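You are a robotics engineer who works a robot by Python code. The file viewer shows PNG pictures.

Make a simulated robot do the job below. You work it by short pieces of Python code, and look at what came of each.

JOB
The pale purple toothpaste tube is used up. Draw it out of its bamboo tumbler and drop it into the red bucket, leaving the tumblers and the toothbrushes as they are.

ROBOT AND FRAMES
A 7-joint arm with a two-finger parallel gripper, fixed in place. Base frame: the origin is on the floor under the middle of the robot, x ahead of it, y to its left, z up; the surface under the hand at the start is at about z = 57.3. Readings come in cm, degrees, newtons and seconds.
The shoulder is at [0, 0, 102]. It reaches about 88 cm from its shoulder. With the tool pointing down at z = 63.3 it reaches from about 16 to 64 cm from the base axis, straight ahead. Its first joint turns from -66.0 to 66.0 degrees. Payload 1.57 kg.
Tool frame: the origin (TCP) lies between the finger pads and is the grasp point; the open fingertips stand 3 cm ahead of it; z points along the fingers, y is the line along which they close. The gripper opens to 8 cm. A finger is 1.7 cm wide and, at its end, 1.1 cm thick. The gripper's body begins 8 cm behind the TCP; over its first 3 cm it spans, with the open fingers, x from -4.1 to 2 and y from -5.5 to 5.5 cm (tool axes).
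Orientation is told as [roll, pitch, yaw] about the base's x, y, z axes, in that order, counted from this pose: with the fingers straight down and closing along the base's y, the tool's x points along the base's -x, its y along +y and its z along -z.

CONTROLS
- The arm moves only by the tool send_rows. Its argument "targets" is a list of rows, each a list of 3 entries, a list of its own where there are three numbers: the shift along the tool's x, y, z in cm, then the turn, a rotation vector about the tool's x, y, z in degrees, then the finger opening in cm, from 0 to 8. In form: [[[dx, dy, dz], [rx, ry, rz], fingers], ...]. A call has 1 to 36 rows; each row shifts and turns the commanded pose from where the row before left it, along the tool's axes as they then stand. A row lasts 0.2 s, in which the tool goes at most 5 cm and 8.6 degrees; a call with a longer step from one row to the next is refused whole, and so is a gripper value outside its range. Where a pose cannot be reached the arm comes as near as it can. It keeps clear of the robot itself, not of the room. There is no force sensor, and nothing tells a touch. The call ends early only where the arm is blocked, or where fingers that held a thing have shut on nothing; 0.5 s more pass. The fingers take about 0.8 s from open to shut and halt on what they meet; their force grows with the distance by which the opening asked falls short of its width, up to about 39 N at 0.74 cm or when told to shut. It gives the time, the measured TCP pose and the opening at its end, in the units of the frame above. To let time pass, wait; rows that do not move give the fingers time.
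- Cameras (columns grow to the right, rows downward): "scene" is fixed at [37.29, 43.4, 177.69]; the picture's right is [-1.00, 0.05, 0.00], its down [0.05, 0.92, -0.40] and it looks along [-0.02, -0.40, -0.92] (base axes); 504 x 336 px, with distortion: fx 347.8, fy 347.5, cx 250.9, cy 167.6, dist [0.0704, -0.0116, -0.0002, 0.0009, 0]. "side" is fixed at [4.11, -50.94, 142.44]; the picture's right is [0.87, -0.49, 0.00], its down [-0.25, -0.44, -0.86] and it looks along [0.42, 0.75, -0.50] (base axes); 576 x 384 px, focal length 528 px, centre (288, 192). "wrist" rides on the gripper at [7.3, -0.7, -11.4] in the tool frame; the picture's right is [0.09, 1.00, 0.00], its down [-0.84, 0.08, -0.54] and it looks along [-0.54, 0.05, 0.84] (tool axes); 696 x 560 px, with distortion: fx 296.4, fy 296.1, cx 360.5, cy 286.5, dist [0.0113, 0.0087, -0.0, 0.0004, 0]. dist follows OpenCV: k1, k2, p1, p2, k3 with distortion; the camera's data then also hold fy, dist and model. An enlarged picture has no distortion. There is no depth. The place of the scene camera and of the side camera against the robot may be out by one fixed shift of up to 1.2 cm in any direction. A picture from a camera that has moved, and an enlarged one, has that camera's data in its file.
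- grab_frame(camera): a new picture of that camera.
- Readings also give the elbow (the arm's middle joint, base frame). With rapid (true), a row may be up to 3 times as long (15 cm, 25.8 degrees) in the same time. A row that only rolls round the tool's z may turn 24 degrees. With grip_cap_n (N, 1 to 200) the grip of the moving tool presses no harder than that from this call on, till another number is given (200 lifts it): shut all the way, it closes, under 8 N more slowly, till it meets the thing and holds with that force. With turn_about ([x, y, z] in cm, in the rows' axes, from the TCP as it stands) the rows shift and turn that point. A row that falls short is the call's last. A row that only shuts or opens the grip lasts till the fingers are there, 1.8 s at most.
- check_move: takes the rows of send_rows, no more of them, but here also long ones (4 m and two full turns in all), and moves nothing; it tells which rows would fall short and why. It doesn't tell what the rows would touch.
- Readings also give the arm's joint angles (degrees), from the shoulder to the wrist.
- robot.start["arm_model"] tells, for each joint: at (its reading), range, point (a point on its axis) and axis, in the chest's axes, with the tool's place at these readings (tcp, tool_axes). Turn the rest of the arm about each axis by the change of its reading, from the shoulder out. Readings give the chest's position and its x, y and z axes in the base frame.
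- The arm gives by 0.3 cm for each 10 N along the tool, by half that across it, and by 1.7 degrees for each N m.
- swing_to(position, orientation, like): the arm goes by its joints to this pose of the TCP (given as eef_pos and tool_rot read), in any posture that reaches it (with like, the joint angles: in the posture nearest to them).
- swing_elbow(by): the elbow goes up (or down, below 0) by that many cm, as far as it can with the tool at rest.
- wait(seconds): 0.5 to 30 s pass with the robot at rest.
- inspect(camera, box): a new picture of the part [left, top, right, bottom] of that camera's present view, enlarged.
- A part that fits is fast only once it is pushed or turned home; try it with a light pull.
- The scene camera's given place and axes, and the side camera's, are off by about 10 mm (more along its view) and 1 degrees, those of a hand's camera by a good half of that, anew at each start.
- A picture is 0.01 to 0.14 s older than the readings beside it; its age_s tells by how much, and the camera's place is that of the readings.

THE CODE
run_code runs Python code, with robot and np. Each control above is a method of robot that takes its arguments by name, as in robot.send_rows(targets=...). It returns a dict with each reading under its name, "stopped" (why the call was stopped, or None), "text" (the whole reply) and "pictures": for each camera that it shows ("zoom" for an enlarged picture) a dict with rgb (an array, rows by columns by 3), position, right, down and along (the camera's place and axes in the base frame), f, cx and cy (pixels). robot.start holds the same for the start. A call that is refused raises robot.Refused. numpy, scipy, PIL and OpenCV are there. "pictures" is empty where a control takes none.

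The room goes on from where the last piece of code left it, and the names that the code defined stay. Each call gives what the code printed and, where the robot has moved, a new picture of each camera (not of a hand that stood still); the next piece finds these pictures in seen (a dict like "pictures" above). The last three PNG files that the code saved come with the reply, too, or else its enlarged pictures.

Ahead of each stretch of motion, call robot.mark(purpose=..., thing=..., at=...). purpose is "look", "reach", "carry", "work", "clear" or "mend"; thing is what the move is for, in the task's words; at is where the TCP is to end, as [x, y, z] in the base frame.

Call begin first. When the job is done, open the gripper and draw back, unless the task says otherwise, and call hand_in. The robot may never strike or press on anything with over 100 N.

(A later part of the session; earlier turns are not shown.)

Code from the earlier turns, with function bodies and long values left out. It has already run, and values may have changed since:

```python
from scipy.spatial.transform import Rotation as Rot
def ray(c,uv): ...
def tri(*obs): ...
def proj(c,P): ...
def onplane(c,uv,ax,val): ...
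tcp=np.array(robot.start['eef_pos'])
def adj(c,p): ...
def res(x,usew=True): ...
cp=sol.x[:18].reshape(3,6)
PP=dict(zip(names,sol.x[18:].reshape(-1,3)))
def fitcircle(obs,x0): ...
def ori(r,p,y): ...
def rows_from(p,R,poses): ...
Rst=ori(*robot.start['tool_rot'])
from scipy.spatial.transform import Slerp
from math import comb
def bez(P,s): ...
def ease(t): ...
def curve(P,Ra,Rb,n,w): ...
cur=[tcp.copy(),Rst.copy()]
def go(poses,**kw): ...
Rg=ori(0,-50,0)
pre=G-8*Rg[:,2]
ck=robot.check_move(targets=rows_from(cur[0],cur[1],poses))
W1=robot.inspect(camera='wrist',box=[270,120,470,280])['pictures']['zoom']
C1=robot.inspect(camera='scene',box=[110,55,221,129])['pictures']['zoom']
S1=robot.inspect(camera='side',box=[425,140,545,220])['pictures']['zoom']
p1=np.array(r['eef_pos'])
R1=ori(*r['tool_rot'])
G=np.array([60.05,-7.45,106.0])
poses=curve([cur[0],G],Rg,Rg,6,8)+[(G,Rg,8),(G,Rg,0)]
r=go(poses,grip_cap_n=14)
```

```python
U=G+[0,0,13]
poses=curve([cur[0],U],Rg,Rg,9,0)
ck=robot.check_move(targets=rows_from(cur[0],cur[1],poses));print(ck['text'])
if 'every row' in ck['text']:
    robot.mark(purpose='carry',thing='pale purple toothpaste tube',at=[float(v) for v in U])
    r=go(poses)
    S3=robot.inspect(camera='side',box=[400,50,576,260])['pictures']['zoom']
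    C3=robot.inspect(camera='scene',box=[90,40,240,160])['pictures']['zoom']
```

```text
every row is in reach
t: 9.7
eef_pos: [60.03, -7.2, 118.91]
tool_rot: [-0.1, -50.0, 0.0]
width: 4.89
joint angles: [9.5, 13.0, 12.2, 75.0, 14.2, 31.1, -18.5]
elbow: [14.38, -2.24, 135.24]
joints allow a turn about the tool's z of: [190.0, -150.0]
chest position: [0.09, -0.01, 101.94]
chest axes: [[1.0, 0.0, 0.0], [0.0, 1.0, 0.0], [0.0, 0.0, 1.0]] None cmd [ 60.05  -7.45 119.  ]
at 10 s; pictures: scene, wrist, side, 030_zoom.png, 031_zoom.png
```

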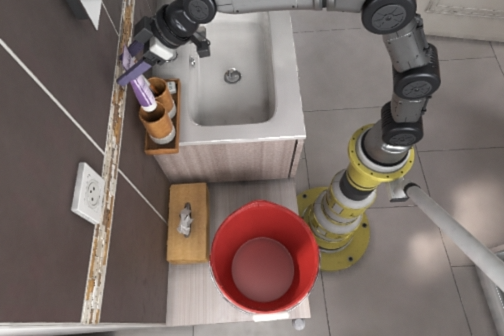

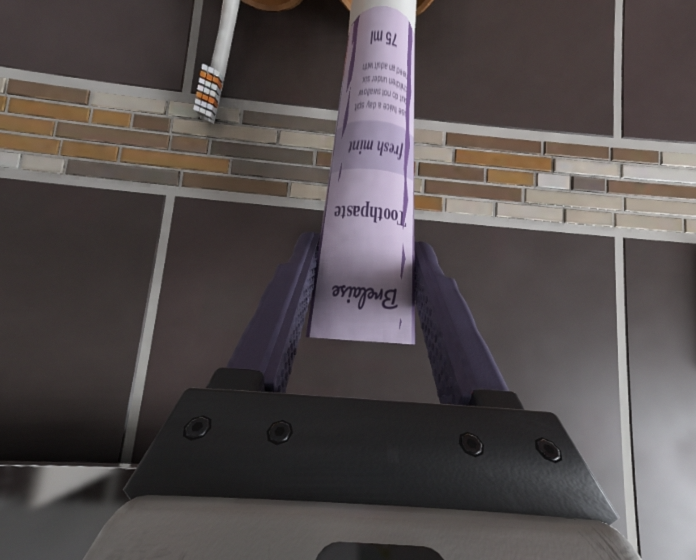

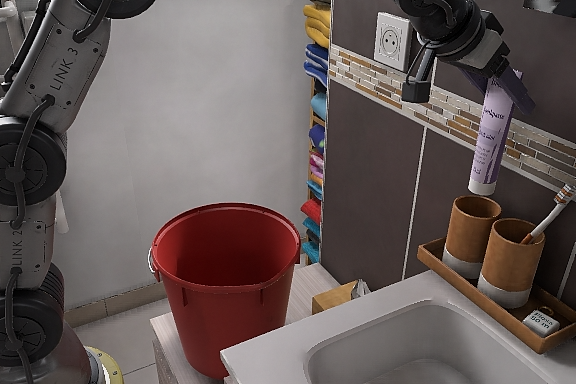

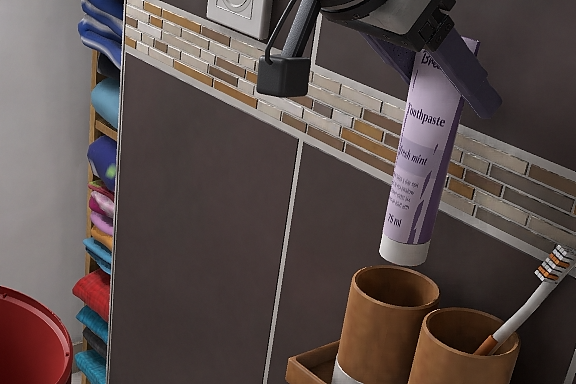

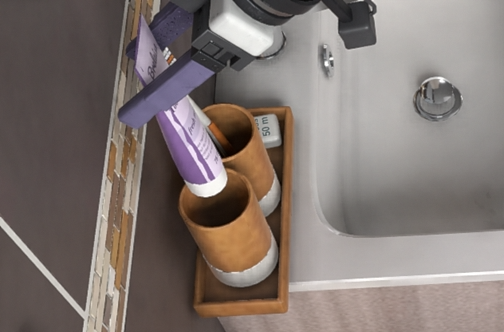

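```python
print('cap',tri((adj(S3,cp[1]),(402,257)),(adj(C3,cp[0]),(207,180))))
Rd=ori(0,-32,35);D=np.array([36.0,27.6,85.5])
poses=curve([U,U+[-11,8,2],np.array([37,26,123]),D+[0,0,26],D],Rg,Rd,22,0)
capT=Rg.T@np.array([0,0,-15.3]);camT=np.array([8.5,-.7,-12])
for q,Q,w in poses:
    c=q+Q@capT;k=q+Q@camT
    print(q,'cap',c,'r %.1f'%np.linalg.norm(c[:2]-[33.7,26]),'cam',k)
rows=rows_from(cur[0],cur[1],poses);mx=max(np.linalg.norm(x[0]) for x in rows);print(mx)
ck=robot.check_move(targets=rows);print(ck['text'])
caps=np.array([q+Q@capT for q,Q,w in poses])
ok=all(c[2]>89 or np.linalg.norm(c[:2]-[33.7,26])<6 for c in caps) and all(c[2]>102.8 for c in caps if c[1]<2)
if ok and mx<5 and 'every row' in ck['text']:
    robot.mark(purpose='carry',thing='pale purple toothpaste tube',at=[float(v) for v in D])
    r=go(poses)
```

```text
cap (array([ 60.07,  -7.44, 103.94]), array([0.08, 0.08]))
[ 59.73  -7.21 119.06] cap [ 59.7   -7.22 103.76] r 42.2 cam [ 45.08  -7.96 120.29]
[ 58.82  -6.48 119.22] cap [ 58.72  -6.52 103.92] r 41.0 cam [ 44.19  -7.39 120.53]
[ 57.46  -5.25 119.46] cap [ 57.22  -5.33 104.16] r 39.2 cam [ 42.85  -6.39 120.89]
[ 55.75  -3.49 119.73] cap [ 55.35  -3.63 104.44] r 36.7 cam [ 41.19  -4.95 121.33]
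[ 53.79  -1.23 119.99] cap [ 53.19  -1.44 104.7 ] r 33.7 cam [ 39.3   -3.07 121.79]
[ 51.66   1.49 120.17] cap [ 50.83   1.18 104.9 ] r 30.2 cam [ 37.26  -0.79 122.21]
[ 49.43   4.61 120.21] cap [ 48.34   4.18 104.95] r 26.3 cam [ 35.15   1.85 122.51]
[ 47.13   8.06 120.  ] cap [ 45.78   7.5  104.77] r 22.1 cam [ 33.01   4.79 122.58]
[ 44.83  11.73 119.42] cap [ 43.21  11.02 104.22] r 17.7 cam [ 30.9    7.93 122.3 ]
[ 42.6   15.5  118.28] cap [ 40.7   14.61 103.12] r 13.4 cam [ 28.89  11.15 121.46]
[ 40.54  19.12 116.34] cap [ 38.37  18.06 101.23] r 9.2 cam [ 27.1   14.24 119.84]
[ 38.83  22.25 113.45] cap [36.39 20.99 98.4 ] r 5.7 cam [ 25.67  16.85 117.25]
[ 37.6   24.55 109.76] cap [34.92 23.08 94.77] r 3.2 cam [ 24.76  18.64 113.86]
[ 36.85  25.99 105.7 ] cap [33.93 24.32 90.78] r 1.7 cam [ 24.33  19.61 110.1 ]
[ 36.42  26.8  101.66] cap [33.29 24.94 86.8 ] r 1.1 cam [ 24.23  19.99 106.32]
[36.2  27.24 97.85] cap [32.88 25.18 83.06] r 1.2 cam [ 24.33  20.04 102.76]
[36.08 27.45 94.4 ] cap [32.6  25.22 79.67] r 1.4 cam [24.52 19.92 99.53]
[36.03 27.55 91.4 ] cap [32.41 25.16 76.73] r 1.5 cam [24.74 19.73 96.71]
[36.01 27.59 88.93] cap [32.28 25.06 74.31] r 1.7 cam [24.96 19.54 94.4 ]
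[36.   27.6  87.08] cap [32.19 24.97 72.49] r 1.8 cam [25.13 19.38 92.65]
[36.   27.6  85.91] cap [32.14 24.91 71.35] r 1.9 cam [25.25 19.28 91.56]
[36.  27.6 85.5] cap [32.13 24.89 70.95] r 1.9 cam [25.29 19.24 91.17]
4.595901560323708
every row is in reach
t: 14.6
eef_pos: [36.07, 27.83, 85.28]
tool_rot: [0.1, -32.0, 34.9]
width: 4.89
joint angles: [-38.5, -6.8, 68.1, 85.3, -49.7, 2.4, 52.8]
elbow: [11.98, 9.61, 126.78]
joints allow a turn about the tool's z of: [160.0, -340.0]
chest position: [0.09, -0.01, 101.94]
chest axes: [[1.0, 0.0, 0.0], [0.0, 1.0, 0.0], [0.0, 0.0, 1.0]] None cmd [36.  27.6 85.5]
at 15 s; pictures: scene, wrist, side
```

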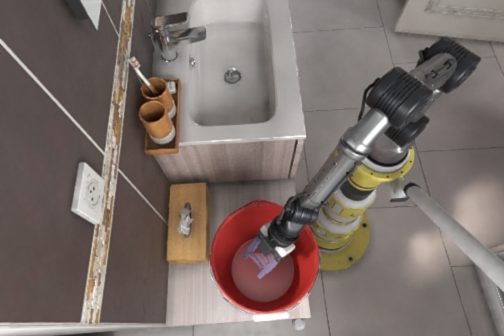

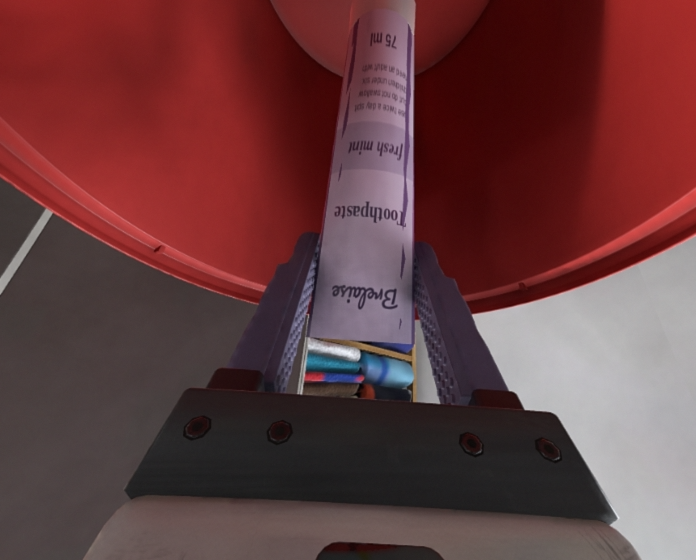

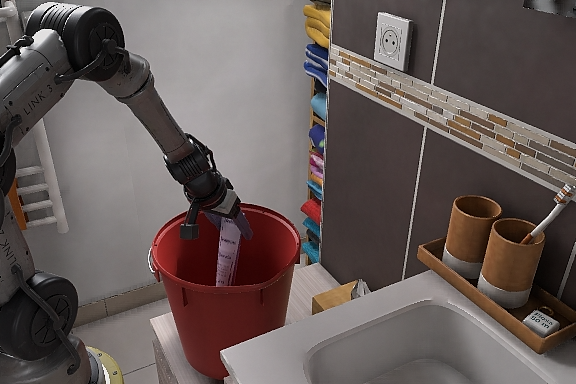

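```python
E=np.array([32.,24.5,107.]);Re=ori(0,-15,35)
poses=[(D,Rd,8)]+curve([D,E],Rd,Re,9,8)
ck=robot.check_move(targets=rows_from(cur[0],cur[1],poses));print(ck['text'])
if 'every row' in ck['text']:
    robot.mark(purpose='clear',thing='pale purple toothpaste tube',at=[float(v) for v in E])
    r=go(poses)
    robot.inspect(camera='scene',box=[190,195,340,325])
    f1=robot.inspect(camera='side',box=[420,130,576,330])
    f2=robot.inspect(camera='scene',box=[110,45,210,165])
```

```text
every row is in reach
t: 17.8
eef_pos: [31.76, 24.67, 106.93]
tool_rot: [0.0, -14.9, 35.1]
width: 8.0
joint angles: [-38.3, 13.0, -12.2, 115.3, -1.0, 49.2, 3.7]
elbow: [5.63, 4.51, 138.16]
joints allow a turn about the tool's z of: [160.0, -170.0]
chest position: [0.09, -0.01, 101.94]
chest axes: [[1.0, 0.0, 0.0], [0.0, 1.0, 0.0], [0.0, 0.0, 1.0]] None cmd [ 32.   24.5 107. ]
at 18 s; pictures: scene, wrist, side, 038_zoom.png, 039_zoom.png, 040_zoom.png
```

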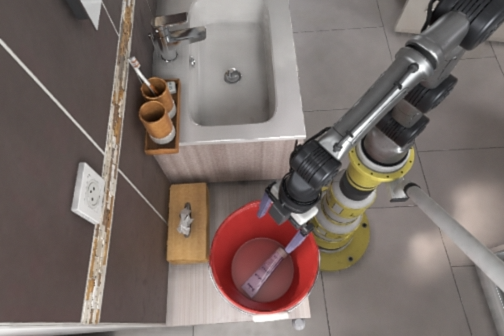

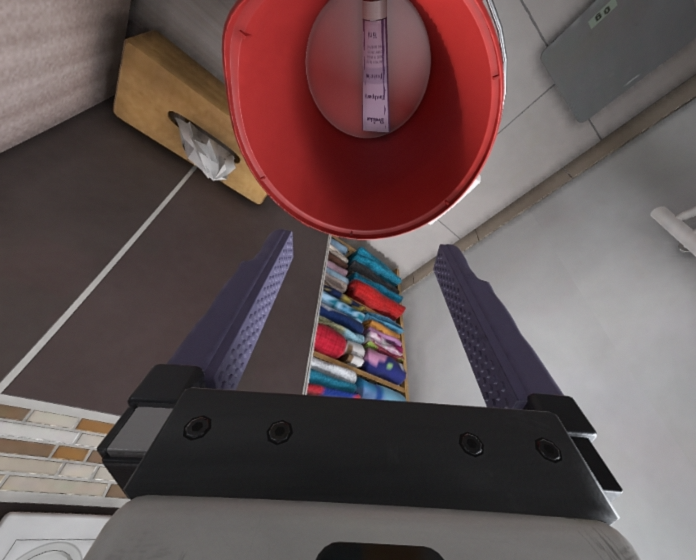

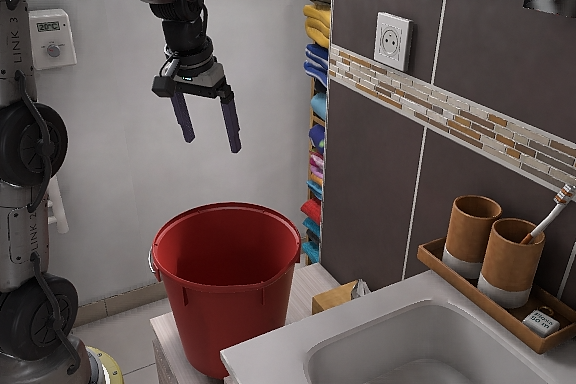

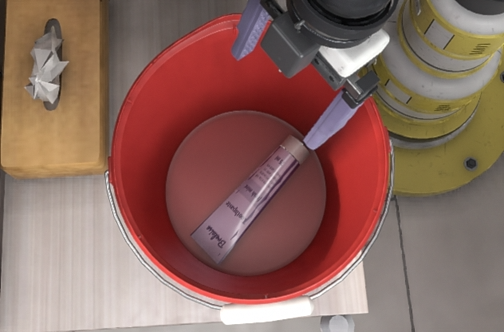

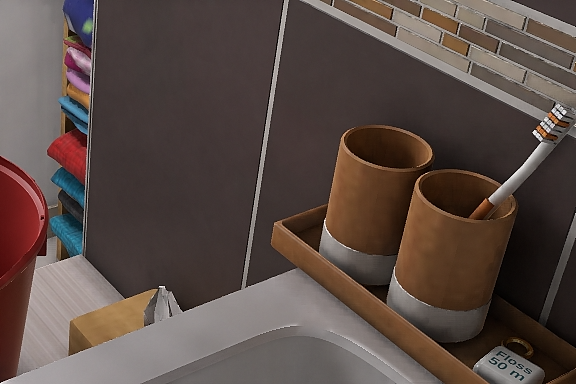

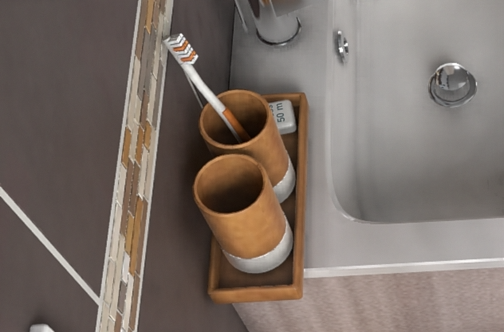

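Request:
hand_in()

```text
Handed in.
```

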